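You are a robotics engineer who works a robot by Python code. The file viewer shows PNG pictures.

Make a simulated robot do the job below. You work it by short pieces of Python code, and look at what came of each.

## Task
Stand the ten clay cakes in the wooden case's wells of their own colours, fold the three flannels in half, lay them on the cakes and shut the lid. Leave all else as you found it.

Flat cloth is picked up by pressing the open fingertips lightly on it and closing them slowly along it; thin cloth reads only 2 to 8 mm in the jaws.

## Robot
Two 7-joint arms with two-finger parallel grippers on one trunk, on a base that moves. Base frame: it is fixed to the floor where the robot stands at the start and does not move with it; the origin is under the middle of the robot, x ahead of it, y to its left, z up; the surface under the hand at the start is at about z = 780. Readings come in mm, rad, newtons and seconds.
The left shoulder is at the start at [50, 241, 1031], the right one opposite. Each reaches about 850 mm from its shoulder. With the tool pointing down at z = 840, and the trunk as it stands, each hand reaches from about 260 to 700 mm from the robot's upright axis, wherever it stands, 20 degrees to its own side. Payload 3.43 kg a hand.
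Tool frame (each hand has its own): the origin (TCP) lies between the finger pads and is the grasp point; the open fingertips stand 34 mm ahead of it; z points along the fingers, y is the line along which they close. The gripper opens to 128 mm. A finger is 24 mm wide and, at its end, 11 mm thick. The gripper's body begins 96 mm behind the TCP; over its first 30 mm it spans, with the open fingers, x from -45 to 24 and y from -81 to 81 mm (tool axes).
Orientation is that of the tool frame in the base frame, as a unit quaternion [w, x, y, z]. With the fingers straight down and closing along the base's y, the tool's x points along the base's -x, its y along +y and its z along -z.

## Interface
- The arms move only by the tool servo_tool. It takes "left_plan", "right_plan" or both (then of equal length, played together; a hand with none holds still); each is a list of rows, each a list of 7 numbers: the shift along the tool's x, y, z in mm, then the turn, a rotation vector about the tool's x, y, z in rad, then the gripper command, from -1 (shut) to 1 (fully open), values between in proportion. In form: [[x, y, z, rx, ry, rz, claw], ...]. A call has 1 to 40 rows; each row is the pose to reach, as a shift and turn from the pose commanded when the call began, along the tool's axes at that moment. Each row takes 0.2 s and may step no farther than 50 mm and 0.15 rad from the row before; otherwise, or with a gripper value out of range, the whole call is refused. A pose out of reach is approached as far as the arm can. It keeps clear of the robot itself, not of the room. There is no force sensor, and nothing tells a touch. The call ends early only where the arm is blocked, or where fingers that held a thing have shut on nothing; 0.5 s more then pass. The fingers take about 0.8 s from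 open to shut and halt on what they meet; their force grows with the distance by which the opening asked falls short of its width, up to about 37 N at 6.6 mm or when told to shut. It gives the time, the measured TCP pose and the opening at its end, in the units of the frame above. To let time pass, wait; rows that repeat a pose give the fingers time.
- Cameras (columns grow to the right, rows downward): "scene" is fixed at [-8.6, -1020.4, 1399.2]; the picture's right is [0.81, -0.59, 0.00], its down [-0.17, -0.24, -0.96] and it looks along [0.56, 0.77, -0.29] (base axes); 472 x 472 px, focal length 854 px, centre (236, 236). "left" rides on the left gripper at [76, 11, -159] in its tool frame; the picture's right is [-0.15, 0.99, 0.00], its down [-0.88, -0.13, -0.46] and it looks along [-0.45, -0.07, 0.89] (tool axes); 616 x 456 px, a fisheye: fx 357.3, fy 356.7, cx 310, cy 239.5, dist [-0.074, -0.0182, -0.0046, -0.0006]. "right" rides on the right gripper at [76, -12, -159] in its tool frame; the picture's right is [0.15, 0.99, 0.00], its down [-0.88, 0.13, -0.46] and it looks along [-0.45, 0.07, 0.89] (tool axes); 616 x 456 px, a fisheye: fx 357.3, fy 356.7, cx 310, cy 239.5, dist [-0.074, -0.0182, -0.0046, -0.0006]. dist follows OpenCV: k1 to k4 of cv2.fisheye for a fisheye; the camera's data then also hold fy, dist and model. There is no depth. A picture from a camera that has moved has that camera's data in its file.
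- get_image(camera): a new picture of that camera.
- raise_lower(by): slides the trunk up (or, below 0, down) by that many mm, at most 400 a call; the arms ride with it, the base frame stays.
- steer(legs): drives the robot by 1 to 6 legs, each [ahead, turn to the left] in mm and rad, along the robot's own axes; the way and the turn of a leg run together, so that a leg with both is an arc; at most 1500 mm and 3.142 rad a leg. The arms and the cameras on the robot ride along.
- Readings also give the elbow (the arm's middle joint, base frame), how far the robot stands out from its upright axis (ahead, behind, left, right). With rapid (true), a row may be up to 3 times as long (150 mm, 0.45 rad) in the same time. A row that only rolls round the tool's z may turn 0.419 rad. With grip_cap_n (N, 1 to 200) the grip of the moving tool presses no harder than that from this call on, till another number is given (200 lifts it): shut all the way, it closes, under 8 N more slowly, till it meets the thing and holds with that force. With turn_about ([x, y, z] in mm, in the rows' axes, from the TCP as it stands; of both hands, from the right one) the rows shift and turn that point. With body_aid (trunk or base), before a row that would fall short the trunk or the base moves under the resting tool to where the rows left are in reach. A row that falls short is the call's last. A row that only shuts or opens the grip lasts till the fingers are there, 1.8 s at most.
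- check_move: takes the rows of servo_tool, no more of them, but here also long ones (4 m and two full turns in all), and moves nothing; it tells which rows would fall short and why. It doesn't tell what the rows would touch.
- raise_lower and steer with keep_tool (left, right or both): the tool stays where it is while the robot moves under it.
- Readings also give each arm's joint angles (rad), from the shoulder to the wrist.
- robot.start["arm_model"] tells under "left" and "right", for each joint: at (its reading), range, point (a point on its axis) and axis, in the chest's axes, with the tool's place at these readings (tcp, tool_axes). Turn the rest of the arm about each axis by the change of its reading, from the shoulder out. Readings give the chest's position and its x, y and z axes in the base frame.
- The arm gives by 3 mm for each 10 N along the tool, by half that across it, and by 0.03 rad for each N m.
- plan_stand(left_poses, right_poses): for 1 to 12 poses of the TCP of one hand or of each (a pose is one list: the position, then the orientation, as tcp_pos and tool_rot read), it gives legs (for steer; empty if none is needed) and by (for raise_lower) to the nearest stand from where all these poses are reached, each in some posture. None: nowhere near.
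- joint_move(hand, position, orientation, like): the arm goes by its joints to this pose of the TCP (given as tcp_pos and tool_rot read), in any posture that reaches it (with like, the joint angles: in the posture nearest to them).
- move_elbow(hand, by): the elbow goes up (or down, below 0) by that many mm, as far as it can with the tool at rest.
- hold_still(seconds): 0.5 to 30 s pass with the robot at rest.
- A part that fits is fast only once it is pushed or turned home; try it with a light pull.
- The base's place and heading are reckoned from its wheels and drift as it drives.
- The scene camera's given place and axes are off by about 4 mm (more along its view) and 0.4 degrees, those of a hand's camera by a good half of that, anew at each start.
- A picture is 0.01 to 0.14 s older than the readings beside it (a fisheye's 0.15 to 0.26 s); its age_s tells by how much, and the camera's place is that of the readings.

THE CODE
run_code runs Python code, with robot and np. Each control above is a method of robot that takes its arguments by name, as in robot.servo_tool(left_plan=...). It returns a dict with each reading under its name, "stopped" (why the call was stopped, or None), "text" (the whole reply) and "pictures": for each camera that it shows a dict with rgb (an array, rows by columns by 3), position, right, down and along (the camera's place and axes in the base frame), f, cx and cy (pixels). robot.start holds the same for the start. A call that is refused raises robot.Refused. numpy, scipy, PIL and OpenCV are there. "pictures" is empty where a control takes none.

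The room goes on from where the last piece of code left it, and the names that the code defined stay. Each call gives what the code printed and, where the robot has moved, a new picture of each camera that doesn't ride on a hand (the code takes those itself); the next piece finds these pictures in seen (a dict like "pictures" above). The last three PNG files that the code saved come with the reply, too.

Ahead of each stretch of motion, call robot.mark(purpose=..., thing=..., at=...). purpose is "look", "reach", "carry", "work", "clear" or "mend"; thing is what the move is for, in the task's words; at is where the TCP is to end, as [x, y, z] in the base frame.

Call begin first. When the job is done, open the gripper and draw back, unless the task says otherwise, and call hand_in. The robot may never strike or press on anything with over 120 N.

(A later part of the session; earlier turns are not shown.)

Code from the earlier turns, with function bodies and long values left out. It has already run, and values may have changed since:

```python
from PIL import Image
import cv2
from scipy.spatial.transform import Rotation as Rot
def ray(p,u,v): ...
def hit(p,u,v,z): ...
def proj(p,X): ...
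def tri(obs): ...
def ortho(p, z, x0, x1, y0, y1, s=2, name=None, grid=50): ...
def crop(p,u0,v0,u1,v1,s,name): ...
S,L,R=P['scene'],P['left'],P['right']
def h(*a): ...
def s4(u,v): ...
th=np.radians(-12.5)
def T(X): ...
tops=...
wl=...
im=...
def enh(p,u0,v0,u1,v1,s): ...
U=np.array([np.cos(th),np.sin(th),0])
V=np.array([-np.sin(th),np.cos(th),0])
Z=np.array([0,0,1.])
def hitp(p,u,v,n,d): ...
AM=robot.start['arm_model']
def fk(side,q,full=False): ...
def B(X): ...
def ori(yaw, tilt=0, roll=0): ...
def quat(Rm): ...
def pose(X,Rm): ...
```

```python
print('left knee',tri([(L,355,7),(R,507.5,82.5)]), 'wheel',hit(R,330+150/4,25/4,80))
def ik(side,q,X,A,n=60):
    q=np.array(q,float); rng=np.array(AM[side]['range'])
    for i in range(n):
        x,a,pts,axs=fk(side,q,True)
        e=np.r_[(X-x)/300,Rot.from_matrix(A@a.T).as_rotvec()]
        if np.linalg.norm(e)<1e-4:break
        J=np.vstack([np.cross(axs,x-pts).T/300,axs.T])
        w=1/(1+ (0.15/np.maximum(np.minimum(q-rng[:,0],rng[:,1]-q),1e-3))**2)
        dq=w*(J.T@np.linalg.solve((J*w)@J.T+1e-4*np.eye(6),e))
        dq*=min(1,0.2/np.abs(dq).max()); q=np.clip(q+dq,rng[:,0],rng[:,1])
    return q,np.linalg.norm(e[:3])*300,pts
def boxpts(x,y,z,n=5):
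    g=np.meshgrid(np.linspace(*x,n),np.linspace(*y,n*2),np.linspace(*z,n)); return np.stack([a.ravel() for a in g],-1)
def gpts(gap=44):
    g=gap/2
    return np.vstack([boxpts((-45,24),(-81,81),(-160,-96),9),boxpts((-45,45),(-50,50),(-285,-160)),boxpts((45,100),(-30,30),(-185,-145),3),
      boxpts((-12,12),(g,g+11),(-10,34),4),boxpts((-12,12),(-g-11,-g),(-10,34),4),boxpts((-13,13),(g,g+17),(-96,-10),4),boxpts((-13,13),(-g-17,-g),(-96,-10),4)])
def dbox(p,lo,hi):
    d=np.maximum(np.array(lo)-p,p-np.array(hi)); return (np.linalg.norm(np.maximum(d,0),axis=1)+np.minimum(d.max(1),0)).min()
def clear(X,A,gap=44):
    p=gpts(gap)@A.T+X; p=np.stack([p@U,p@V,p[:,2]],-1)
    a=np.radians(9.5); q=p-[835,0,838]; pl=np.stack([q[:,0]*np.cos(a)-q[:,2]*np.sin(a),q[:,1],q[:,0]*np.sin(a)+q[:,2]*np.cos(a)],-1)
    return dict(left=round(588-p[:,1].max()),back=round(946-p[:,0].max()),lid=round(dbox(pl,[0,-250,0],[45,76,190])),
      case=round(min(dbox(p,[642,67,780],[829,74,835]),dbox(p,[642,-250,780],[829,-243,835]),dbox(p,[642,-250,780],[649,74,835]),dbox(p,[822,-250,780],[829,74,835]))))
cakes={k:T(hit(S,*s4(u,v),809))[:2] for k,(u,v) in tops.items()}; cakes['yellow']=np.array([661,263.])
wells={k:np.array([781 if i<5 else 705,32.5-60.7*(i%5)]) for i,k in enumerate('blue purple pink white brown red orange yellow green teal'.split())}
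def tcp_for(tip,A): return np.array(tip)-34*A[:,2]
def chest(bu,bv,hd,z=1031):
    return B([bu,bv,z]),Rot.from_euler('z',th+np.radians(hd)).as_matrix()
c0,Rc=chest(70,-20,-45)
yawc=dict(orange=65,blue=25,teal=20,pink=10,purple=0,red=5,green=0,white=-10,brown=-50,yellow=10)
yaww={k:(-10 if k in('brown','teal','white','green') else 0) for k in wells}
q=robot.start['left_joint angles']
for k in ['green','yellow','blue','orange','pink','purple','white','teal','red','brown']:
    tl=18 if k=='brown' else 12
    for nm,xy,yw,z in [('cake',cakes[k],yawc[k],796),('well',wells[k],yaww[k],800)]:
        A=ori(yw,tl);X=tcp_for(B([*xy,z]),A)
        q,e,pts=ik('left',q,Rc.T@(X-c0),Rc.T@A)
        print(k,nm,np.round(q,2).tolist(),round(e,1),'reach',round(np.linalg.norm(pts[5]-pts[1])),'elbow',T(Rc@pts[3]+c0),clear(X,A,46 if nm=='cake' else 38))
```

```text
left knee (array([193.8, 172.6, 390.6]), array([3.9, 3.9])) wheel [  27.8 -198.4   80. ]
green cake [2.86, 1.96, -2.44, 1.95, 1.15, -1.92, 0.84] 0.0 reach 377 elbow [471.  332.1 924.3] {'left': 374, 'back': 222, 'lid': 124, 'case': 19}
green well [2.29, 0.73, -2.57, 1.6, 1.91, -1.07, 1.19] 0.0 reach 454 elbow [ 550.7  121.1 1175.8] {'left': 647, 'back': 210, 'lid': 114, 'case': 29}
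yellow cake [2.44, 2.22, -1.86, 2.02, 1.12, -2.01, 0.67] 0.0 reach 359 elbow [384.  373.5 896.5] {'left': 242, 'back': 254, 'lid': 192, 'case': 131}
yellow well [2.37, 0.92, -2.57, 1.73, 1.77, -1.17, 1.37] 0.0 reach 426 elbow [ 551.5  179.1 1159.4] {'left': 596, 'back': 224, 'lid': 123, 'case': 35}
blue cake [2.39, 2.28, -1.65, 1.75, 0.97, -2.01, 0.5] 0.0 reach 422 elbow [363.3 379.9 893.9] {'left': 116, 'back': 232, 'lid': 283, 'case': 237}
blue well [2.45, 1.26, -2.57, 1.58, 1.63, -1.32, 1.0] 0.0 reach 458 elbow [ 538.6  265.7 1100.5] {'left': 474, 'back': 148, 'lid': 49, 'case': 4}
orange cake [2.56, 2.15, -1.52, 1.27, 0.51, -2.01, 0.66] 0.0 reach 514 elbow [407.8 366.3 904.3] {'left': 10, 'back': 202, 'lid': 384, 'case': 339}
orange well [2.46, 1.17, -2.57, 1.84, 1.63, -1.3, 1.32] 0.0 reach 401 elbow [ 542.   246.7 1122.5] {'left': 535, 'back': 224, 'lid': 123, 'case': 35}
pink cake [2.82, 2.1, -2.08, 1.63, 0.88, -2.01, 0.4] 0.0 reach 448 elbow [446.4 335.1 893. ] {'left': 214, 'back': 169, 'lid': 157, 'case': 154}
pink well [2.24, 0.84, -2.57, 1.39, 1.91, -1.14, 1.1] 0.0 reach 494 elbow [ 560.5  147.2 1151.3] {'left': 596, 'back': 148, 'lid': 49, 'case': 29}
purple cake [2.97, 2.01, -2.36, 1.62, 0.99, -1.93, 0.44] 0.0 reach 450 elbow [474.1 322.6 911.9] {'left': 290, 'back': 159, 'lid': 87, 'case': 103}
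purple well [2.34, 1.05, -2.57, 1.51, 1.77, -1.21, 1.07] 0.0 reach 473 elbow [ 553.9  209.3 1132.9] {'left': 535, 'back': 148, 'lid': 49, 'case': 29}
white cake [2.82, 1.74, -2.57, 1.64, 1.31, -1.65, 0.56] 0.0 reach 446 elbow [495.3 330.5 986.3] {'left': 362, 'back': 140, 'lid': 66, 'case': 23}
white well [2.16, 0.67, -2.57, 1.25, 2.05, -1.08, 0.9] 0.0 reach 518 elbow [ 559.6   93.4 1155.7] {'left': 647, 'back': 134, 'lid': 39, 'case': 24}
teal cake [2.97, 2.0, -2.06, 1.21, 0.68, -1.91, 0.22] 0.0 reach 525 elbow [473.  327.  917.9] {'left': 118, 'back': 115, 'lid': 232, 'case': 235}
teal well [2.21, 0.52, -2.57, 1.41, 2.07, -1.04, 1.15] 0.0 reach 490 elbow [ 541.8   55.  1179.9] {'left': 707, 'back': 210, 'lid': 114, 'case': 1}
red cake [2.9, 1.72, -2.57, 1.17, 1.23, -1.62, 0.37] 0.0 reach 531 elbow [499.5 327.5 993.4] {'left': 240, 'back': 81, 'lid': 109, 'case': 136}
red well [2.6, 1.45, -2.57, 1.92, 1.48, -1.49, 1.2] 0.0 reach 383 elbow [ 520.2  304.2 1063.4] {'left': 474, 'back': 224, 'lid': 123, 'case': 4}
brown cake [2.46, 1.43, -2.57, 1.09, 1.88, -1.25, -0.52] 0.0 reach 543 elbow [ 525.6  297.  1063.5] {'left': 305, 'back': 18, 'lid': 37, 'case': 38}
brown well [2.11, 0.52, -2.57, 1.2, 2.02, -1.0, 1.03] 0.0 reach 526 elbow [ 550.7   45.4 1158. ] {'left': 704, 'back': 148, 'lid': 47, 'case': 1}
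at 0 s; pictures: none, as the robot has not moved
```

```python
def wrapr(a,lo,hi):
    for k in (0,-2*np.pi,2*np.pi):
        if lo<=a+k<=hi: return a+k
    return (a+np.pi)%(2*np.pi)-np.pi
def swivel(side,q0,X,A):
    # trace self-motion without limits from a solution near q0
    q=np.array(q0,float)
    def solve(q):
        for i in range(80):
            x,a,pts,axs=fk(side,q,True)
            e=np.r_[(X-x)/300,Rot.from_matrix(A@a.T).as_rotvec()]
            J=np.vstack([np.cross(axs,x-pts).T/300,axs.T])
            if np.linalg.norm(e)<1e-3:break
            dq=J.T@np.linalg.solve(J@J.T+1e-4*np.eye(6),e); q=q+dq*min(1,0.2/np.abs(dq).max())
        return q,J,pts,np.linalg.norm(e)
    q,J,pts,e=solve(q)
    if e>5e-3: return []
    out=[(q,pts)]
    for sg in (1,-1):
        qq=q.copy(); n0=np.linalg.svd(J)[2][-1]*sg; JJ=J
        for i in range(25):
            n=np.linalg.svd(JJ)[2][-1]; n*=np.sign(n@n0); n0=n
            qq,JJ,pp,e=solve(qq+0.15*n); out.append((qq,pp))
    return out
def margin(side,q):
    rng=np.array(AM[side]['range']); return np.minimum(q-rng[:,0],rng[:,1]-q).min()
q0=robot.start['left_joint angles']
for (bu,bv,hd) in [(70,-20,-45),(78,-15,-30),(90,0,-20)]:
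  for cz in [1031,1130]:
    c0,Rc=chest(bu,bv,hd,cz); line=[]
    for nm,k in [('c','green'),('c','yellow'),('c','orange'),('c','teal'),('c','red'),('c','brown'),('w','brown'),('w','red'),('w','teal')]:
        tl=18 if k=='brown' else 12
        xy,yw,z=(cakes[k],yawc[k],796) if nm=='c' else (wells[k],yaww[k],800)
        A=ori(yw,tl);X=tcp_for(B([*xy,z]),A)
        o=swivel('left',q0,Rc.T@(X-c0),Rc.T@A)
        if not o: line.append(f'{nm}{k}:far');continue
        b=max(o,key=lambda t:margin('left',t[0]))
        line.append(f"{nm}{k}:{margin('left',b[0]):.2f} q={np.round(b[0],1).tolist()}")
    print(bu,bv,hd,cz); print('   '+'\n   '.join(line))
```

```text
70 -20 -45 1031
   cgreen:0.57 q=[1.1, 1.8, -1.1, 1.9, 1.5, -1.4, 1.0]
   cyellow:0.41 q=[1.7, 2.2, -1.5, 2.0, 1.4, -1.6, 0.8]
   corange:0.38 q=[1.7, 2.2, -1.5, 1.3, 1.3, -1.6, 1.0]
   cteal:0.66 q=[1.1, 1.9, -1.3, 1.2, 1.7, -1.3, 0.5]
   cred:0.76 q=[0.2, 1.8, -0.5, 1.2, 1.8, -1.2, 0.4]
   cbrown:0.67 q=[1.9, 1.5, -1.8, 1.1, 1.7, -1.3, -0.5]
   wbrown:0.65 q=[1.8, 0.7, -1.8, 1.2, 1.5, -1.4, 1.1]
   wred:0.46 q=[2.2, 1.5, -2.1, 1.9, 1.4, -1.5, 1.2]
   wteal:0.61 q=[1.9, 0.7, -2.0, 1.4, 1.6, -1.4, 1.3]
70 -20 -45 1130
   cgreen:0.59 q=[0.9, 1.8, -1.2, 1.9, 1.4, -1.1, 1.0]
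   cyellow:0.45 q=[1.1, 2.1, -1.6, 2.0, 1.4, -1.0, 0.9]
   corange:0.50 q=[0.6, 2.1, -1.7, 1.3, 2.3, -0.7, 0.9]
   cteal:0.72 q=[1.1, 1.8, -1.6, 1.2, 1.8, -1.0, 0.5]
   cred:0.92 q=[0.3, 1.6, -0.7, 1.1, 1.7, -1.1, 0.4]
   cbrown:0.93 q=[1.3, 1.5, -1.5, 1.1, 1.8, -1.1, -0.6]
   wbrown:0.79 q=[1.5, 0.7, -1.8, 1.2, 1.3, -1.2, 1.1]
   wred:0.61 q=[1.0, 1.5, -1.1, 1.9, 1.3, -1.4, 1.2]
   wteal:0.72 q=[1.6, 0.8, -1.8, 1.4, 1.4, -1.3, 1.3]
78 -15 -30 1031
   cgreen:0.57 q=[2.0, 1.3, -1.9, 1.8, 1.5, -1.4, 1.0]
   cyellow:0.56 q=[1.0, 1.7, -1.0, 2.0, 1.5, -1.4, 1.0]
   corange:0.65 q=[0.9, 1.9, -1.1, 1.3, 1.6, -1.4, 1.2]
   cteal:0.56 q=[2.0, 1.5, -1.9, 1.2, 1.5, -1.4, 0.6]
   cred:0.64 q=[1.8, 1.2, -1.9, 1.0, 1.6, -1.4, 0.4]
   cbrown:0.72 q=[1.7, 1.0, -1.8, 0.9, 1.9, -1.3, -0.5]
   wbrown:0.60 q=[1.6, 0.2, -1.6, 0.7, 1.4, -1.4, 0.9]
   wred:0.59 q=[1.9, 1.0, -1.9, 1.7, 1.5, -1.4, 1.2]
   wteal:0.64 q=[1.8, 0.3, -1.9, 1.0, 1.7, -1.3, 1.1]
78 -15 -30 1130
   cgreen:0.74 q=[1.6, 1.3, -1.8, 1.8, 1.3, -1.2, 1.1]
   cyellow:0.58 q=[1.0, 1.7, -1.2, 1.9, 1.3, -1.2, 1.0]
   corange:0.76 q=[1.2, 1.8, -1.6, 1.3, 1.5, -1.2, 1.2]
   cteal:0.83 q=[1.5, 1.5, -1.7, 1.1, 1.5, -1.2, 0.6]
   cred:0.81 q=[1.5, 1.2, -1.7, 1.0, 1.6, -1.2, 0.5]
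   cbrown:0.79 q=[1.5, 1.0, -1.7, 0.8, 1.9, -1.1, -0.6]
   wbrown:0.58 q=[1.4, 0.2, -1.5, 0.7, 1.2, -1.3, 0.9]
   wred:0.71 q=[1.6, 1.0, -1.8, 1.7, 1.3, -1.3, 1.2]
   wteal:0.68 q=[1.5, 0.3, -1.7, 1.0, 1.4, -1.3, 1.1]
90 0 -20 1031
   cgreen:0.61 q=[1.9, 1.0, -2.0, 1.7, 1.6, -1.4, 1.0]
   cyellow:0.55 q=[2.0, 1.4, -2.0, 1.9, 1.5, -1.5, 1.0]
   corange:0.44 q=[0.4, 1.6, -0.4, 1.4, 1.4, -1.6, 1.3]
   cteal:0.63 q=[1.9, 1.2, -1.9, 1.1, 1.6, -1.4, 0.6]
   cred:0.66 q=[1.8, 0.9, -1.9, 0.9, 1.7, -1.3, 0.4]
   cbrown:0.60 q=[1.7, 0.6, -1.9, 0.6, 2.0, -1.2, -0.6]
   wbrown:far
   wred:0.65 q=[1.9, 0.7, -1.9, 1.5, 1.6, -1.3, 1.2]
   wteal:0.28 q=[1.6, -0.1, -1.6, 0.6, 1.4, -1.5, 0.9]
90 0 -20 1130
   cgreen:0.74 q=[1.6, 1.0, -1.8, 1.6, 1.4, -1.2, 1.1]
   cyellow:0.65 q=[1.0, 1.4, -1.2, 1.9, 1.2, -1.4, 1.1]
   corange:-0.30 q=[3.3, 2.1, -2.8, 1.3, 0.8, -1.7, 1.1]
   cteal:0.81 q=[1.5, 1.2, -1.7, 1.1, 1.5, -1.2, 0.6]
   cred:0.80 q=[1.5, 0.9, -1.7, 0.8, 1.6, -1.2, 0.5]
   cbrown:0.54 q=[1.6, 0.6, -2.0, 0.6, 2.2, -1.1, -0.7]
   wbrown:far
   wred:0.73 q=[1.6, 0.7, -1.8, 1.5, 1.4, -1.3, 1.2]
   wteal:0.26 q=[1.5, -0.1, -1.6, 0.5, 1.4, -1.3, 0.9]
at 0 s; pictures: none, as the robot has not moved
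```

```python
def qmat(q): return Rot.from_quat([q[1],q[2],q[3],q[0]]).as_matrix()
last={}
def upd(r):
    last.update({k:v for k,v in r.items() if k not in('pictures',)})
    return r
def meas(s): return np.array(last[s+'_tcp_pos'],float),qmat(last[s+'_tool_rot'])
def show(r,sides=('left','right')):
    print('t',r['time'],'stopped',r['stopped'])
    for s in sides:
        print(' ',s,'T',T(r[s+'_tcp_pos']),'gap',r[s+'_finger_gap'],'q',np.round(r[s+'_joint angles'],2).tolist(),'elb',T(r[s+'_elbow']))
def pic(c):
    return robot.get_image(camera=c)['pictures'][c]
def save(p,name,s=2):
    im=Image.fromarray(p['rgb']); im.resize((im.width*s,im.height*s),Image.BICUBIC).save(name)
robot.mark(purpose='reach',thing='clay cakes',at=[330,-305,1091])
r=upd(robot.steer(legs=[[78,-0.829]])); print(r['text'])
L1=pic('left'); save(L1,'a.png')
```

```text
time: 2.8
left_tcp_pos: [391.5, -327.3, 1091.0]
left_tool_rot: [0.0, 0.393, 0.919, 0.001]
left_finger_gap: 127.9
left_joint angles: [2.445, 0.108, -1.962, 1.148, 2.456, -1.733, 0.934]
left_elbow: [429.0, -36.0, 1264.0]
right_tcp_pos: [90.5, -536.6, 1082.1]
right_tool_rot: [0.0, 0.393, 0.919, 0.0]
right_finger_gap: 127.9
right_joint angles: [-0.222, 2.351, 0.618, 1.62, -0.782, 1.761, -2.676]
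right_elbow: [-180.0, -426.0, 1248.0]
trunk travel left (down, up): [-202.0, 199.0]
robot x, y, heading: [70.1, -30.3, -0.809]
stands out: [490.0, 280.0, 330.0, 530.0]
chest position: [67.8, -29.0, 1030.6]
chest axes: [[0.6912, -0.7226, 0.0001], [0.7226, 0.6912, 0.0001], [-0.0001, 0.0, 1.0]]
at 3 s; pictures: scene, a.png
```

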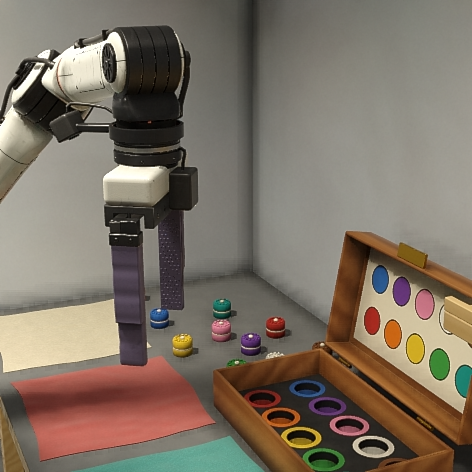

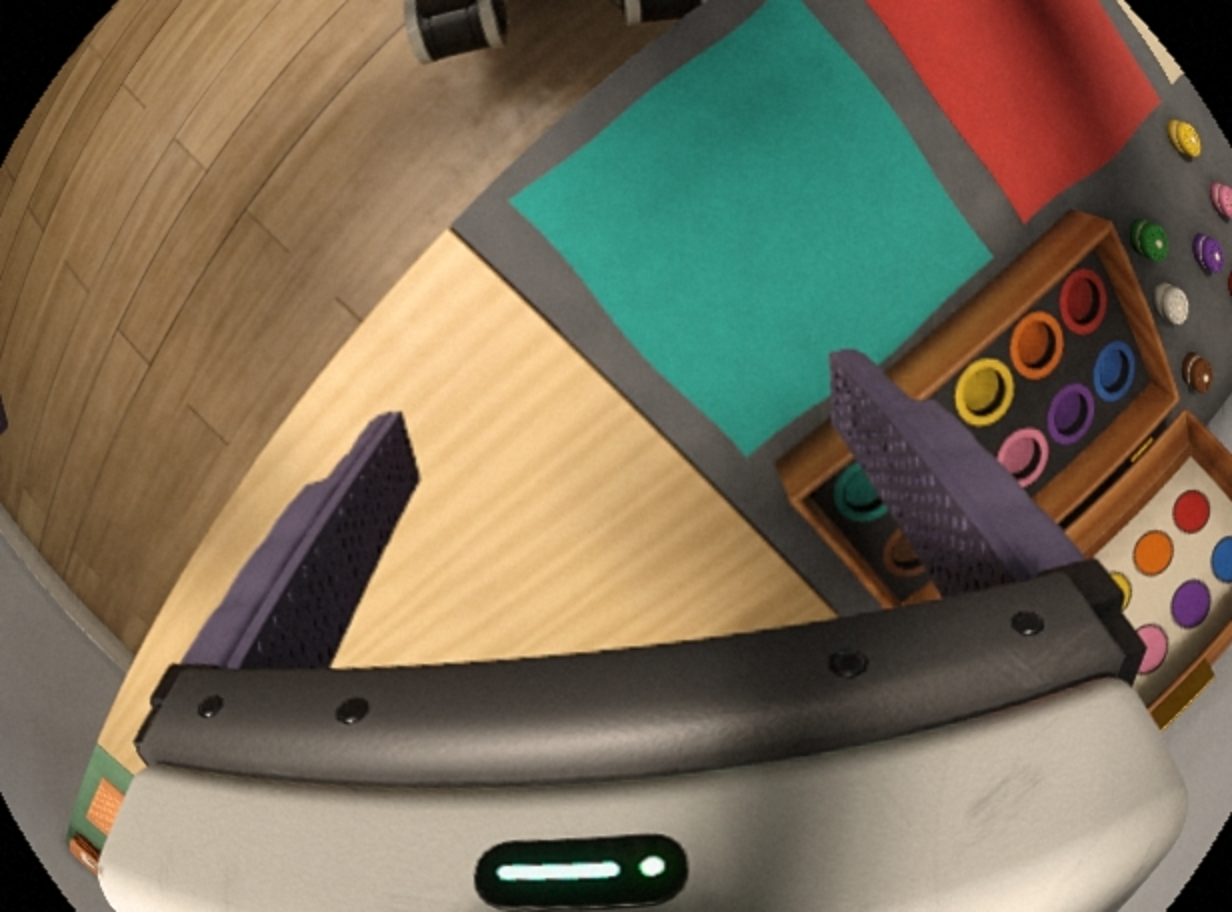

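```python
from scipy.spatial.transform import Slerp
from scipy.interpolate import PchipInterpolator
cmd={s:[*meas(s),1.0] for s in('left','right')}
def resync(s):
    X,A=meas(s); cmd[s][0]=X; cmd[s][1]=A
def claw(gap): return float(np.clip(gap/64-1,-1,1))
def dense(start,wps,blend=40):
    # start/wps: (X,A,g); corner-rounded polyline, densely sampled; returns X,A(rot),g
    Ps=[np.array(start[0],float)]+[np.array(w[0],float) for w in wps]
    As=Rot.from_matrix([start[1]]+[w[1] for w in wps]); gs=[start[2]]+[w[2] for w in wps]
    n=len(Ps); ln=[np.linalg.norm(Ps[i+1]-Ps[i]) for i in range(n-1)]
    ts=np.linspace(0,n-1,200*(n-1)+1)
    X=np.stack([np.interp(ts,range(n),[p[k] for p in Ps]) for k in range(3)],-1)
    for i in range(1,n-1):
        b=wps[i-1][3] if len(wps[i-1])>3 else blend
        if b<=0 or ln[i-1]<1e-6 or ln[i]<1e-6: continue
        fa=min(b/ln[i-1],0.9 if i==1 else .5); fb=min(b/ln[i],0.9 if i==n-2 else .5)
        if n>3 and i==1: fa=min(fa,.9)
        p0=Ps[i]+(Ps[i-1]-Ps[i])*fa; p2=Ps[i]+(Ps[i+1]-Ps[i])*fb
        m=(ts>=i-fa)&(ts<=i+fb); s=np.where(ts[m]<i,(ts[m]-(i-fa))/fa*.5,.5+(ts[m]-i)/fb*.5)[:,None]
        X[m]=(1-s)**2*p0+2*s*(1-s)*Ps[i]+s**2*p2
    return X,Slerp(range(n),As)(ts),np.interp(ts,range(n),gs)
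def timing(ds,v=45,w=0.12,v0=14,v1=8,acc=14):
    # ds: list of dense paths sharing an index; returns sample indices
    c=np.zeros(len(ds[0][0])-1)
    for X,A,g in ds:
        c=np.maximum(c,np.maximum(np.linalg.norm(np.diff(X,axis=0),axis=1),(A[1:]*A[:-1].inv()).magnitude()/w*v))
    c=np.maximum(c,1e-6); s=np.r_[0,np.cumsum(c)]; Ltot=s[-1]
    sm=(s[1:]+s[:-1])/2
    vel=np.minimum(v,np.minimum(np.sqrt(min(v0,v)**2*.5+2*acc*sm),np.sqrt(min(v1,v)**2*.3+2*acc*.6*(Ltot-sm))))
    t=np.r_[0,np.cumsum(c/vel)]; n=max(1,int(np.ceil(t[-1])))
    return np.clip(np.searchsorted(t,np.arange(1,n+1)*t[-1]/n-1e-9),0,len(t)-1)
def seq(start,wps,**kw):
    d=dense(start,wps,kw.pop('blend',40)); idx=timing([d],**kw); M=d[1].as_matrix()
    return [(d[0][i],M[i],float(d[2][i])) for i in idx]
def seq2(sl,wl,sr,wr,**kw):
    b=kw.pop('blend',40); ds=[dense(sl,wl,b),dense(sr,wr,b)]; idx=timing(ds,**kw)
    return [[(d[0][i],d[1][int(i)].as_matrix(),float(d[2][i])) for i in idx] for d in ds]
def rows(s,ps):
    X0,A0=cmd[s][:2]
    return [[*map(float,A0.T@(X-X0)),*map(float,Rot.from_matrix(A0.T@A).as_rotvec()),float(g)] for X,A,g in ps]
def chk(left=None,right=None):
    kw={}
    if left: kw['left_plan']=rows('left',left)
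    if right: kw['right_plan']=rows('right',right)
    r=robot.check_move(**kw); print(r['text']); return r
def play(left=None,right=None,quiet=False,**extra):
    n=len(left or right)
    for i in range(0,n,40):
        kw=dict(extra)
        for s,ps in(('left',left),('right',right)):
            if ps: kw[s+'_plan']=rows(s,ps[i:i+40])
        r=upd(robot.servo_tool(**kw))
        for s,ps in(('left',left),('right',right)):
            if ps:
                cmd[s]=list(ps[i:i+40][-1])
                X,A=meas(s); e=X-cmd[s][0]; ea=Rot.from_matrix(A@cmd[s][1].T).as_rotvec()
                if not quiet or r['stopped']: print(s,'rows',len(ps[i:i+40]),'err',T(e),'rot err deg',np.degrees(ea))
                if r['stopped']: resync(s)
        if r['stopped']: print(r['text']); break
    if not quiet: show(r,[s for s,ps in(('left',left),('right',right)) if ps])
    return r
def minclear(ps,gap=46):
    cs=[clear(X,A,gap if gap else (g+1)*64) for X,A,g in ps]; return {k:min(c[k] for c in cs) for k in cs[0]}
A=ori(0,10)
ps=seq(cmd['left'],[(B([665,-40,960]),A,claw(110))])
print(len(ps),minclear(ps,None)); chk(left=ps)
# gripper model against the scene picture
Sx=seen['scene']; im=cv2.resize(Sx['rgb'],None,fx=3,fy=3,interpolation=cv2.INTER_CUBIC)
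X,A=meas('left')
for uv in proj(Sx,np.vstack([boxpts((-45,24),(-81,81),(-126,-96),2),boxpts((-12,12),(64,75),(34,34),2),boxpts((-12,12),(-75,-64),(34,34),2),boxpts((-70,-70),(-25,25),(-160,-96),2)])@A.T+X): cv2.circle(im,tuple(int(a) for a in uv*3+1),2,(255,0,0),-1)
Image.fromarray(im[:1150,:800]).save('a.png')
```

```text
11 {'left': 547, 'back': 253, 'lid': 165, 'case': 90}
every row is in reach
at 3 s; pictures: scene, a.png
```

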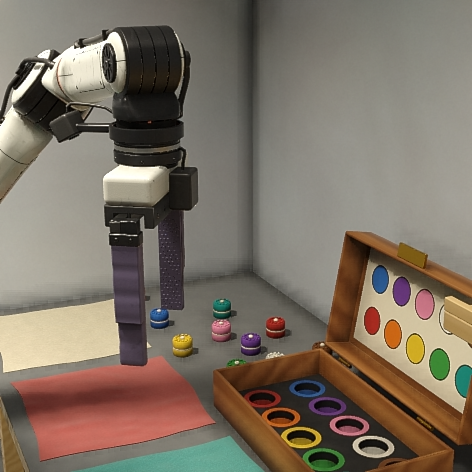

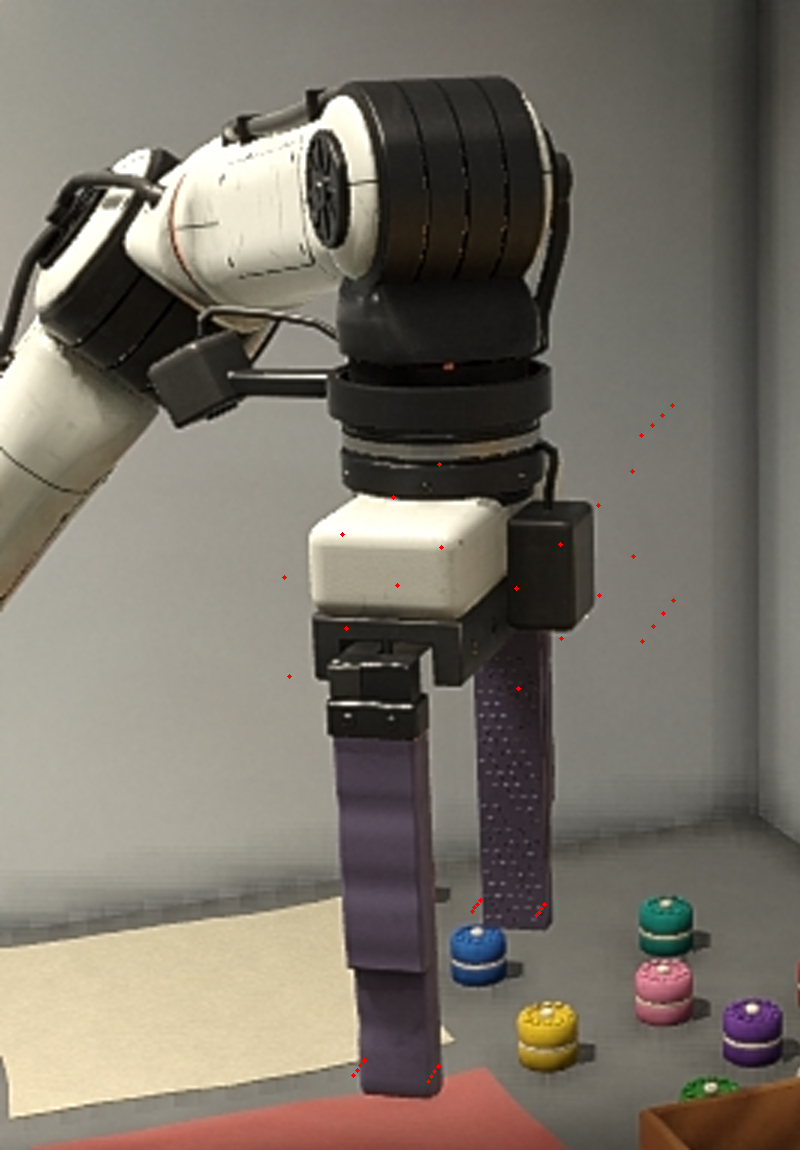

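```python
robot.mark(purpose='reach',thing='green clay cake',at=B([665,-40,960]).tolist())
r=play(left=ps)
L2=pic('left'); save(L2,'a.png')
```

```text
left rows 11 err [ 0.9 -0.6 -0.6] rot err deg [-0.1 -0.  -0.1]
t 5.3 stopped None
  left T [665.9 -40.6 959.4] gap 109.9 q [2.34, 0.79, -2.16, 1.59, 1.92, -1.51, 1.23] elb [ 507.8  236.5 1182. ]
at 5 s; pictures: scene, a.png
```

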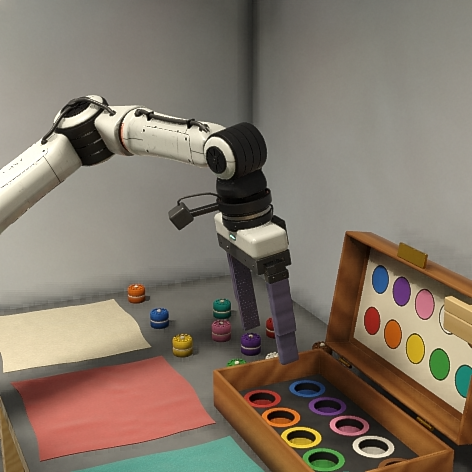

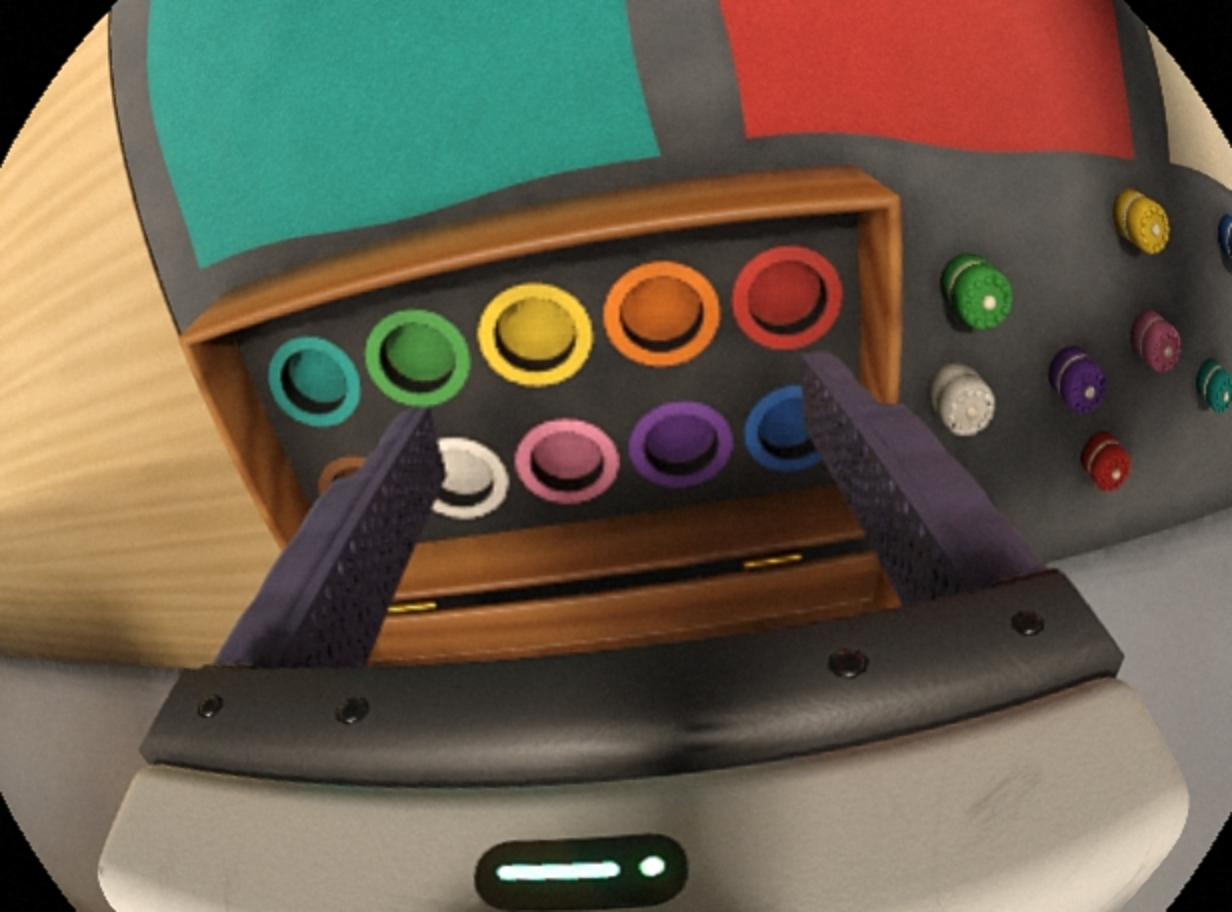

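```python
from scipy.optimize import least_squares
from scipy.ndimage import map_coordinates, gaussian_filter
def samp(p,X):
    uv=proj(p,X.reshape(-1,3)); im=p.setdefault('fl',gaussian_filter(p['rgb'].astype(float),(0.5,0.5,0)))
    return np.stack([map_coordinates(im[...,c],[uv[:,1],uv[:,0]],order=1,mode='nearest') for c in range(3)],-1).reshape(X.shape[:-1]+(3,))
def ringfit(p,c,r,span=5,angs=None,it=3,sign=-1,fixr=False):
    c=np.array(c,float); an=np.radians(np.arange(0,360,6) if angs is None else angs)
    d=np.cos(an)[:,None]*U+np.sin(an)[:,None]*V
    for i in range(it):
        rs=r+np.arange(-span,span+.01,.2); X=c+d[:,None,:]*rs[None,:,None]
        v=samp(p,X); g=np.gradient(gaussian_filter(v.max(-1),(0,2)),axis=1)*sign
        k=g.argmax(1); pts=c+d*rs[k][:,None]
        f=lambda a:np.linalg.norm(pts[:,:2]-a[:2],axis=1)-(r if fixr else a[2])
        s=least_squares(f,[c[0],c[1],r],loss='cauchy',f_scale=.4); c[:2]=s.x[:2]; r=r if fixr else s.x[2]; span=max(2,span*.6)
    res=np.abs(f(s.x)); return c,r,(res<.8).mean(),pts[res<.8]
w2={'teal':(314,381),'green':(418,358),'yellow':(535,335),'orange':(661,314),'red':(787,298),'white':(459,478),'pink':(566,461),'purple':(680,444)}
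w1={'yellow':(984,392),'orange':(1036,345),'red':(1082,301),'pink':(1023,458),'purple':(1071,413),'blue':(1114,371)}
obs={}
for nm,p,w in(('L2',L2,w2),('L1',L1,w1)):
    for k,(u,v) in w.items():
        c,r_,ok,pts=ringfit(p,hit(p,u/2,v/2,796),26); obs[nm,k]=(p,*proj(p,c)[0]); print(nm,k,T(c),round(r_,1),round(ok,2))
for k in w1:
    if k in w2: X,res=tri([obs['L1',k],obs['L2',k]]); print(k,T(X),res)
def orthoT(p,z,u0,u1,v0,v1,s=3,name=None,grid=20,marks=()):
    us=np.arange(u1,u0,-1/s); vs=np.arange(v1,v0,-1/s); a,b=np.meshgrid(us,vs,indexing='ij')
    X=a[...,None]*U+b[...,None]*V+z*Z
    uv=proj(p,X.reshape(-1,3)).reshape(a.shape+(2,)).astype(np.float32)
    im=cv2.remap(np.ascontiguousarray(p['rgb']),uv[...,0],uv[...,1],cv2.INTER_CUBIC)
    if grid:
        ov=im.copy()
        for x in np.arange(np.ceil(u0/grid)*grid,u1,grid): cv2.line(ov,(0,int((u1-x)*s)),(im.shape[1],int((u1-x)*s)),(255,255,255),1)
        for y in np.arange(np.ceil(v0/grid)*grid,v1,grid): cv2.line(ov,(int((v1-y)*s),0),(int((v1-y)*s),im.shape[0]),(255,255,255),1)
        im=cv2.addWeighted(ov,.25,im,.75,0)
        for x in np.arange(np.ceil(u0/grid)*grid,u1,grid): cv2.putText(im,str(int(x)),(2,int((u1-x)*s)-2),0,0.42,(255,255,0),1)
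        for y in np.arange(np.ceil(v0/grid)*grid,v1,grid): cv2.putText(im,str(int(y)),(int((v1-y)*s)+2,14),0,0.42,(255,255,0),1)
    for m in marks: cv2.circle(im,(int((v1-m[1])*s),int((u1-m[0])*s)),int(m[2]*s) if len(m)>2 else 3,(255,0,255),1)
    if name: Image.fromarray(im).save(name)
    return im
orthoT(L2,796,620,860,-270,180,3,'a.png'); orthoT(L2,835,620,860,-270,180,3,'b.png')
crop(L2,440,80,616,260,6,'c.png')
```

```text
L2 teal [ 703.6 -205.8  796. ] 27.3 1.0
L2 green [ 702.6 -144.7  796. ] 27.3 1.0
L2 yellow [701.5 -83.8 796. ] 27.4 1.0
L2 orange [700.4 -22.7 796. ] 27.3 1.0
L2 red [699.4  38.4 796. ] 27.3 1.0
L2 white [ 778.3 -143.6  796. ] 27.6 0.78
L2 pink [777.3 -82.5 796. ] 27.4 1.0
L2 purple [776.3 -21.5 796. ] 27.1 1.0
L1 yellow [699.3 -85.  796. ] 27.4 0.97
L1 orange [698.3 -24.1 796. ] 27.4 0.97
L1 red [697.3  36.7 796. ] 27.3 1.0
L1 pink [775.2 -83.9 796. ] 27.6 0.8
L1 purple [774.1 -22.9 796. ] 27.0 1.0
L1 blue [773.1  38.1 796. ] 27.3 0.98
yellow [702.9 -84.2 791.6] [0.6 0.6]
orange [702.4 -22.4 790.5] [0.4 0.4]
red [702.4  40.1 788.8] [0.3 0.3]
pink [779.5 -83.  791.8] [0.6 0.6]
purple [779.  -21.2 791. ] [0.6 0.6]
at 5 s; pictures: a.png, b.png, c.png
```

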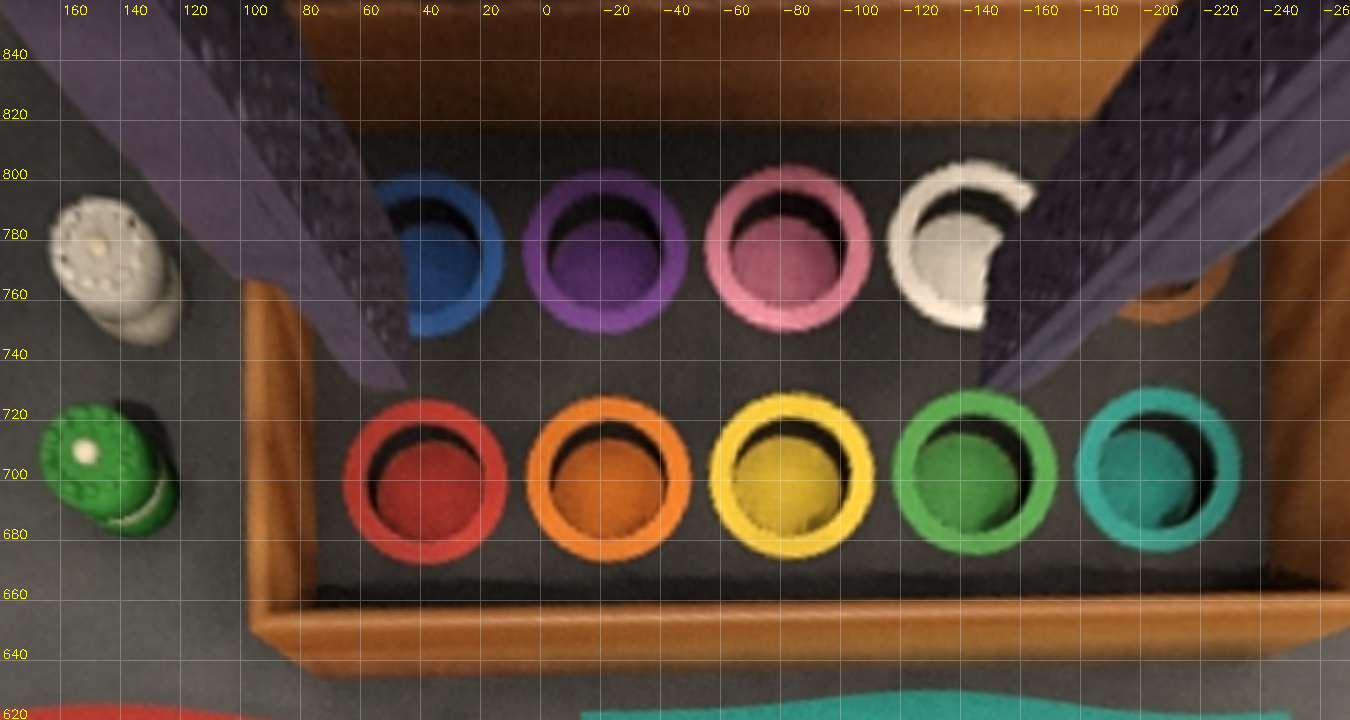

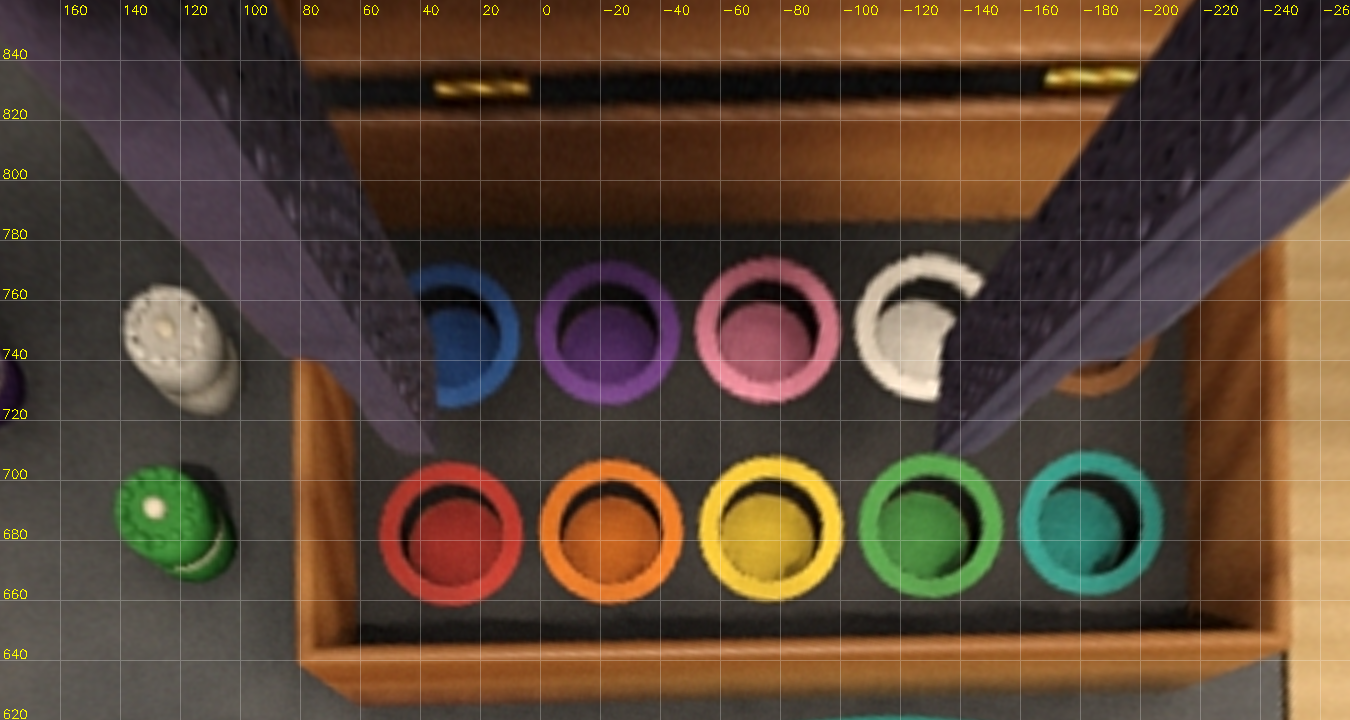

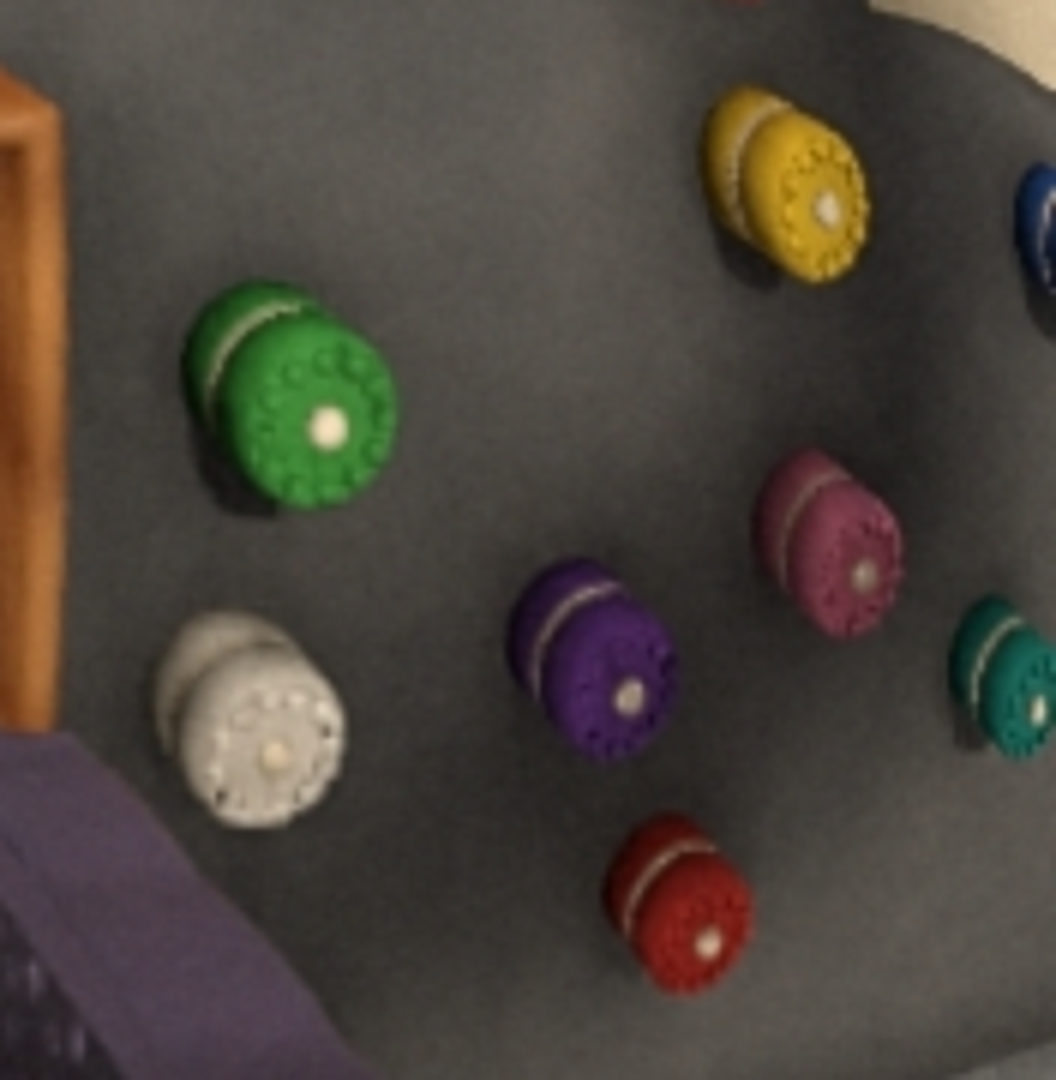

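```python
def c6(u,v): return (440+u/6-5/12,80+v/6-5/12)
pe2={'green':(329,428),'white':(273,757),'purple':(629,697),'red':(708,944),'pink':(865,576),'yellow':(827,209),'teal':(1039,710)}
for k,uv in pe2.items(): print(k,T(hit(L2,*c6(*uv),811)))
g=T(hit(L2,*c6(*pe2['green']),811))
A=ori(1,10)
ps=seq(cmd['left'],[(tcp_for(B([g[0]-4,g[1],852]),A),A,claw(52))])
print(minclear(ps,None))
robot.mark(purpose='reach',thing='green clay cake',at=tcp_for(B([g[0],g[1],796]),A).tolist())
r=play(left=ps)
L3=pic('left'); save(L3,'a.png'); crop(L3,220,140,420,300,6,'b.png')
```

```text
green [702.4 143.  811. ]
white [767.7 138.5 811. ]
purple [763.3 226.7 811. ]
red [832.  272.9 811. ]
pink [738.8 298.7 811. ]
yellow [656.4 268.7 811. ]
teal [779.1 394.5 811. ]
{'left': 364, 'back': 224, 'lid': 128, 'case': 25}
left rows 8 err [ 0.5 -0.6 -0.7] rot err deg [-0.  -0.1 -0.1]
t 7.6 stopped None
  left T [693.  142.3 884.8] gap 51.1 q [2.34, 1.38, -2.16, 1.79, 1.59, -1.6, 0.97] elb [ 466.9  374.9 1074. ]
at 8 s; pictures: scene, a.png, b.png
```

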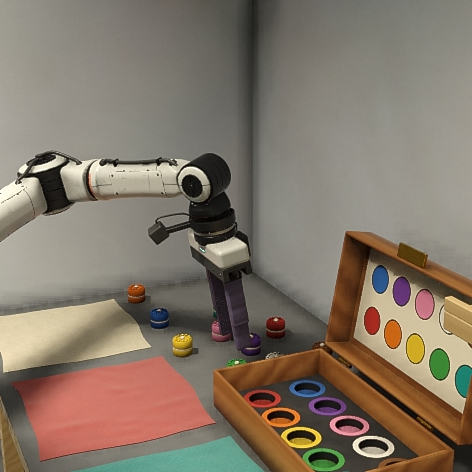

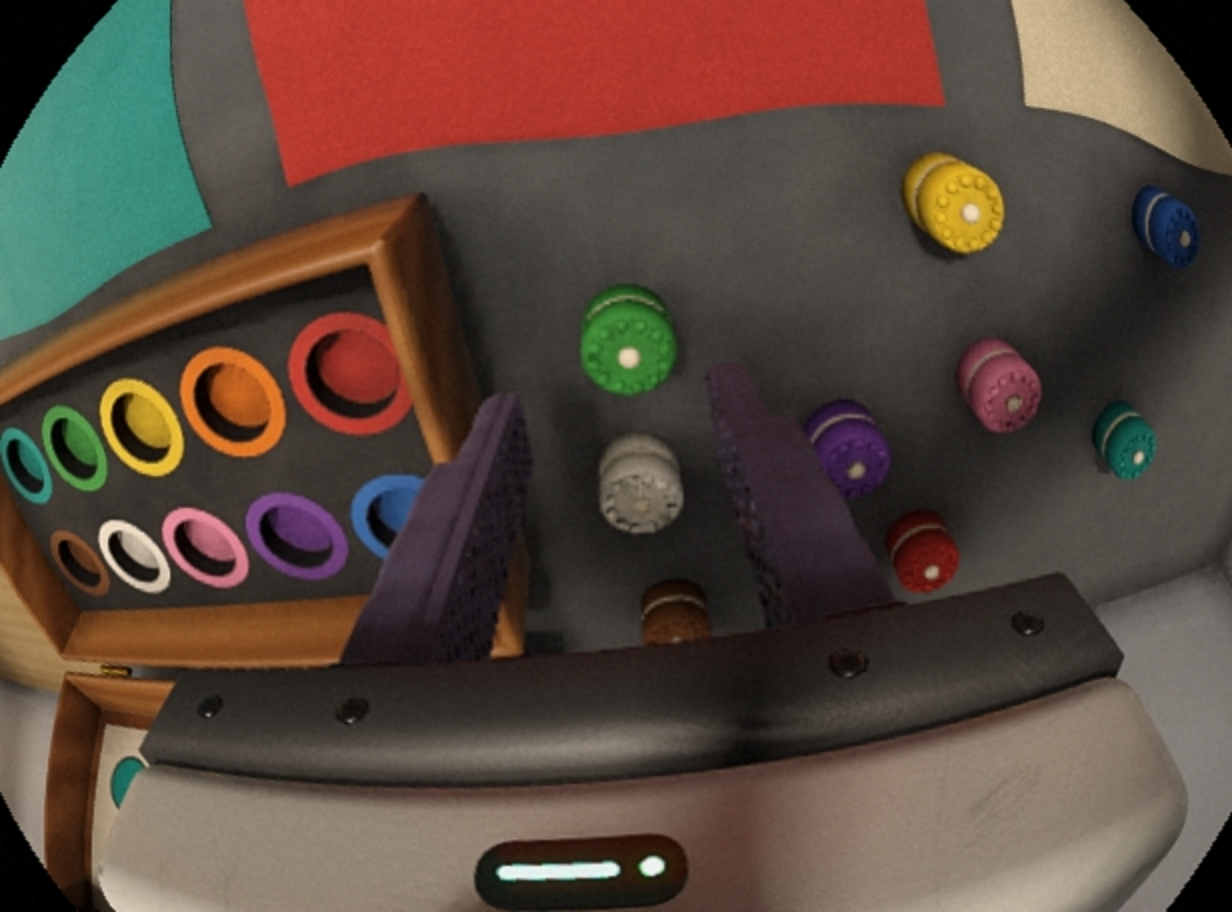

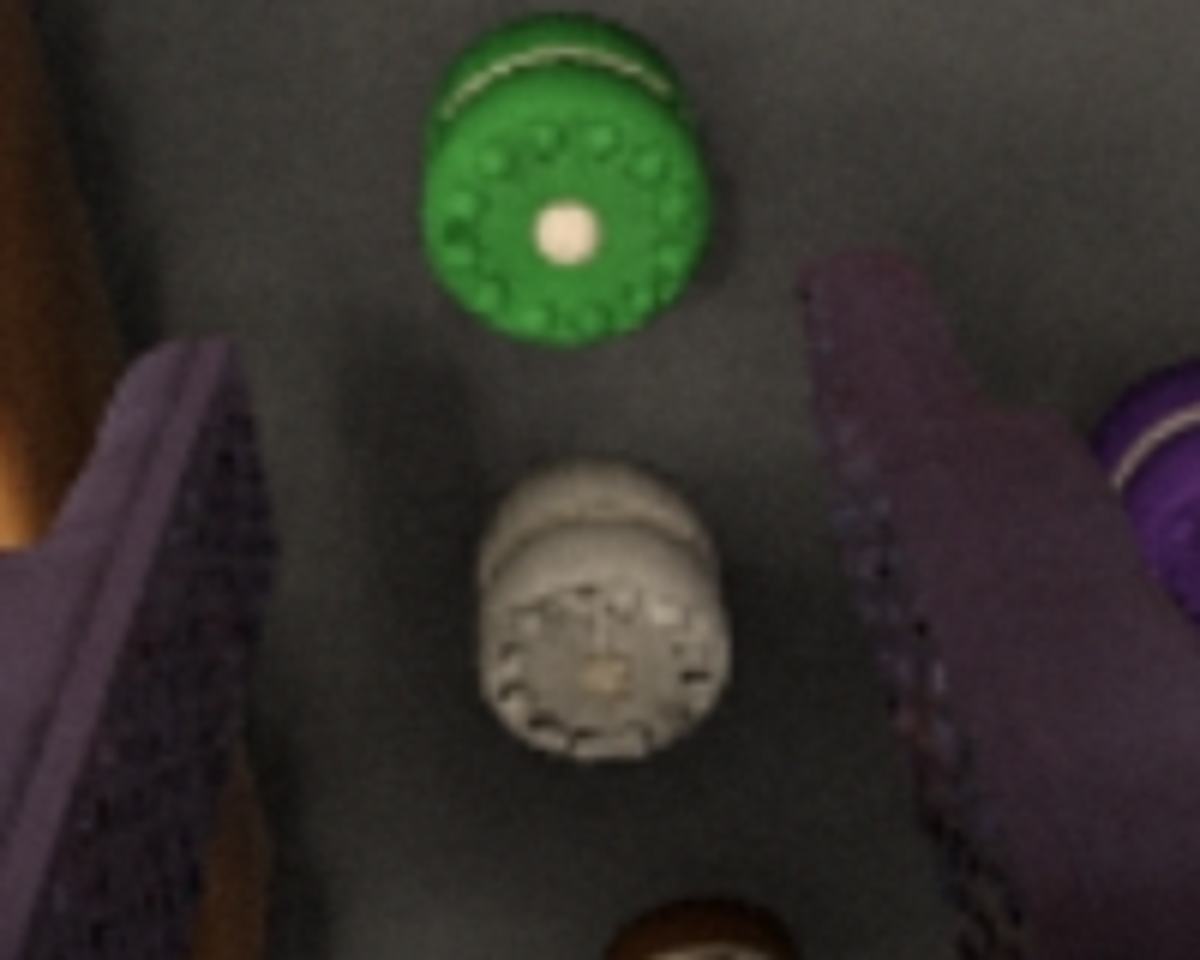

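```python
def pearl(p,uv,rad=7):
    im=p['rgb'].astype(float); m=gaussian_filter(im.min(-1)*.6+im.mean(-1)*.4,.6)
    u,v=uv
    for i in range(3):
        yy,xx=np.mgrid[int(v)-12:int(v)+13,int(u)-12:int(u)+13]; yy=np.clip(yy,0,455);xx=np.clip(xx,0,615)
        d=np.hypot(xx-u,yy-v); a=m[yy,xx]; bg=np.median(a[(d>rad-1)&(d<rad+2)]); pk=a[d<rad].max()
        w=np.clip((a-bg)/(pk-bg)-.25,0,.35)*(d<rad+1); u,v=(w*xx).sum()/w.sum(),(w*yy).sum()/w.sum()
    return np.array([u,v])
w3={'teal':(25,465),'green':(75,448),'yellow':(142,427),'orange':(233,402),'brown':(80,563),'white':(135,556),'pink':(205,547),'purple':(296,535)}
for k,(u,v) in w3.items():
    c,r_,ok,pts=ringfit(L3,hit(L3,u/2,v/2,796),27); obs['L3',k]=(L3,*proj(L3,c)[0]); print(k,T(c),round(r_,1),round(ok,2))
pe3={'green':(629,358),'purple':(857,470),'red':(932,573),'pink':(1015,404),'yellow':(971,213),'teal':(1139,457),'blue':(1185,239)}
pe1={'green':(1160,243),'brown':(1207,378),'purple':(1219,255),'yellow':(1194,141)}
for k,uv in pe3.items(): obs['L3','c'+k]=(L3,*pearl(L3,np.array(uv)/2,6))
for k,uv in pe2.items():
    if k!='white': obs['L2','c'+k]=(L2,*pearl(L2,c6(*uv),5))
obs['L2','cwhite']=(L2,*c6(*pe2['white'])); obs['L3','cwhite']=(L3,220+606/6-5/12,140+678/6-5/12)
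for k in ['green','brown']: obs['L1','c'+k]=(L1,*pearl(L1,np.array(pe1[k])/2,3))
def corr(p,x):
    Rc=np.stack([p['right'],p['down'],p['along']],1); Rn=Rc@Rot.from_rotvec(np.radians(x[3:6])).as_matrix()
    q=dict(p); q['position']=p['position']+Rc@x[:3]; q['right'],q['down'],q['along']=Rn.T; return q
def bundle(obs,verbose=True):
    names=sorted({k[1] for k in obs}); views=sorted({k[0] for k in obs})
    x0=np.zeros(8+2*len(names)+6*len(views)); x0[6]=796;x0[7]=811
    for i,n in enumerate(names):
        o=[v for k,v in obs.items() if k[1]==n][0]; x0[8+2*i:10+2*i]=hit(o[0],o[1],o[2],811 if n[0]=='c' else 796)[:2]
    nb=8+2*len(names)
    def f(x):
        res=[x[:3]/2,x[3:6]/.25]; cams={}
        for (vn,n),(p,u,v) in obs.items():
            j=views.index(vn)
            if vn not in cams: cams[vn]=corr(p,x[:6]+x[nb+6*j:nb+6*j+6])
            i=names.index(n); X=[*x[8+2*i:10+2*i],x[7] if n[0]=='c' else x[6]]
            res.append((proj(cams[vn],X)[0]-[u,v])/(.35 if n[0]=='c' else .2))
        res.append((x[nb:].reshape(-1,6)/[.35,.35,.35,.06,.06,.06]).ravel())
        return np.concatenate(res)
    s=least_squares(f,x0,loss='soft_l1'); x=s.x; sd=np.sqrt(np.diag(np.linalg.inv(s.jac.T@s.jac)))
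    print('cam',np.round(x[:6],2).tolist(),'sd',np.round(sd[:8],2).tolist(),'z',x[6:8],'rms',round(np.sqrt(np.mean(s.fun**2)),2))
    out={n:np.array([*x[8+2*i:10+2*i],x[7] if n[0]=='c' else x[6]]) for i,n in enumerate(names)}
    if verbose:
        for n in names: print(n,T(out[n]))
    return x[:6],out
camL,pts3=bundle(obs)
X,A=meas('left'); pc=corr(L3,camL); gp=last['left_finger_gap']/2
im=cv2.resize(L3['rgb'][160:260,230:400],None,fx=8,fy=8,interpolation=cv2.INTER_CUBIC)
for cam,col in((L3,(255,0,0)),(pc,(0,255,255))):
    for uv in proj(cam,np.array([[sx*12,sy*(gp+t),zz] for sx in(1,-1) for sy in(1,-1) for t in(0,11) for zz in (34,20)])@A.T+X): cv2.circle(im,tuple(int(a) for a in (uv-[230,160]+.5)*8),3,col,-1)
Image.fromarray((255*(im/255)**.7).astype(np.uint8)).save('a.png')
```

```text
teal [ 703.6 -208.5  796. ] 27.6 0.88
green [ 702.3 -146.8  796. ] 27.4 0.97
yellow [701.3 -85.3 796. ] 27.6 1.0
orange [700.2 -23.8 796. ] 27.5 1.0
brown [ 779.8 -206.9  796. ] 27.6 0.85
white [ 778.5 -145.3  796. ] 27.6 0.93
pink [777.5 -84.  796. ] 27.6 0.97
purple [776.3 -22.5 796. ] 27.2 1.0
cam [0.47, -0.9, -0.75, -0.07, 0.23, -0.02] sd [1.6, 1.86, 2.02, 0.16, 0.13, 0.14, 2.38, 2.55] z [796.7 806.7] rms 0.67
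blue [774.5  41.5 796.7]
brown [ 778.8 -202.5  796.7]
cblue [657.8 408.  806.7]
cbrown [861.  153.5 806.7]
cgreen [703.4 147.  806.7]
cpink [740.3 306.2 806.7]
cpurple [765.9 233.6 806.7]
cred [835.7 280.9 806.7]
cteal [782.4 405.2 806.7]
cwhite [770.6 144.  806.7]
cyellow [656.3 275.7 806.7]
green [ 701.8 -143.   796.7]
orange [699.5 -21.2 796.7]
pink [776.6 -80.8 796.7]
purple [775.4 -19.8 796.7]
red [698.4  39.8 796.7]
teal [ 703.1 -203.9  796.7]
white [ 777.6 -141.7  796.7]
yellow [700.7 -82.2 796.7]
at 8 s; pictures: a.png
```

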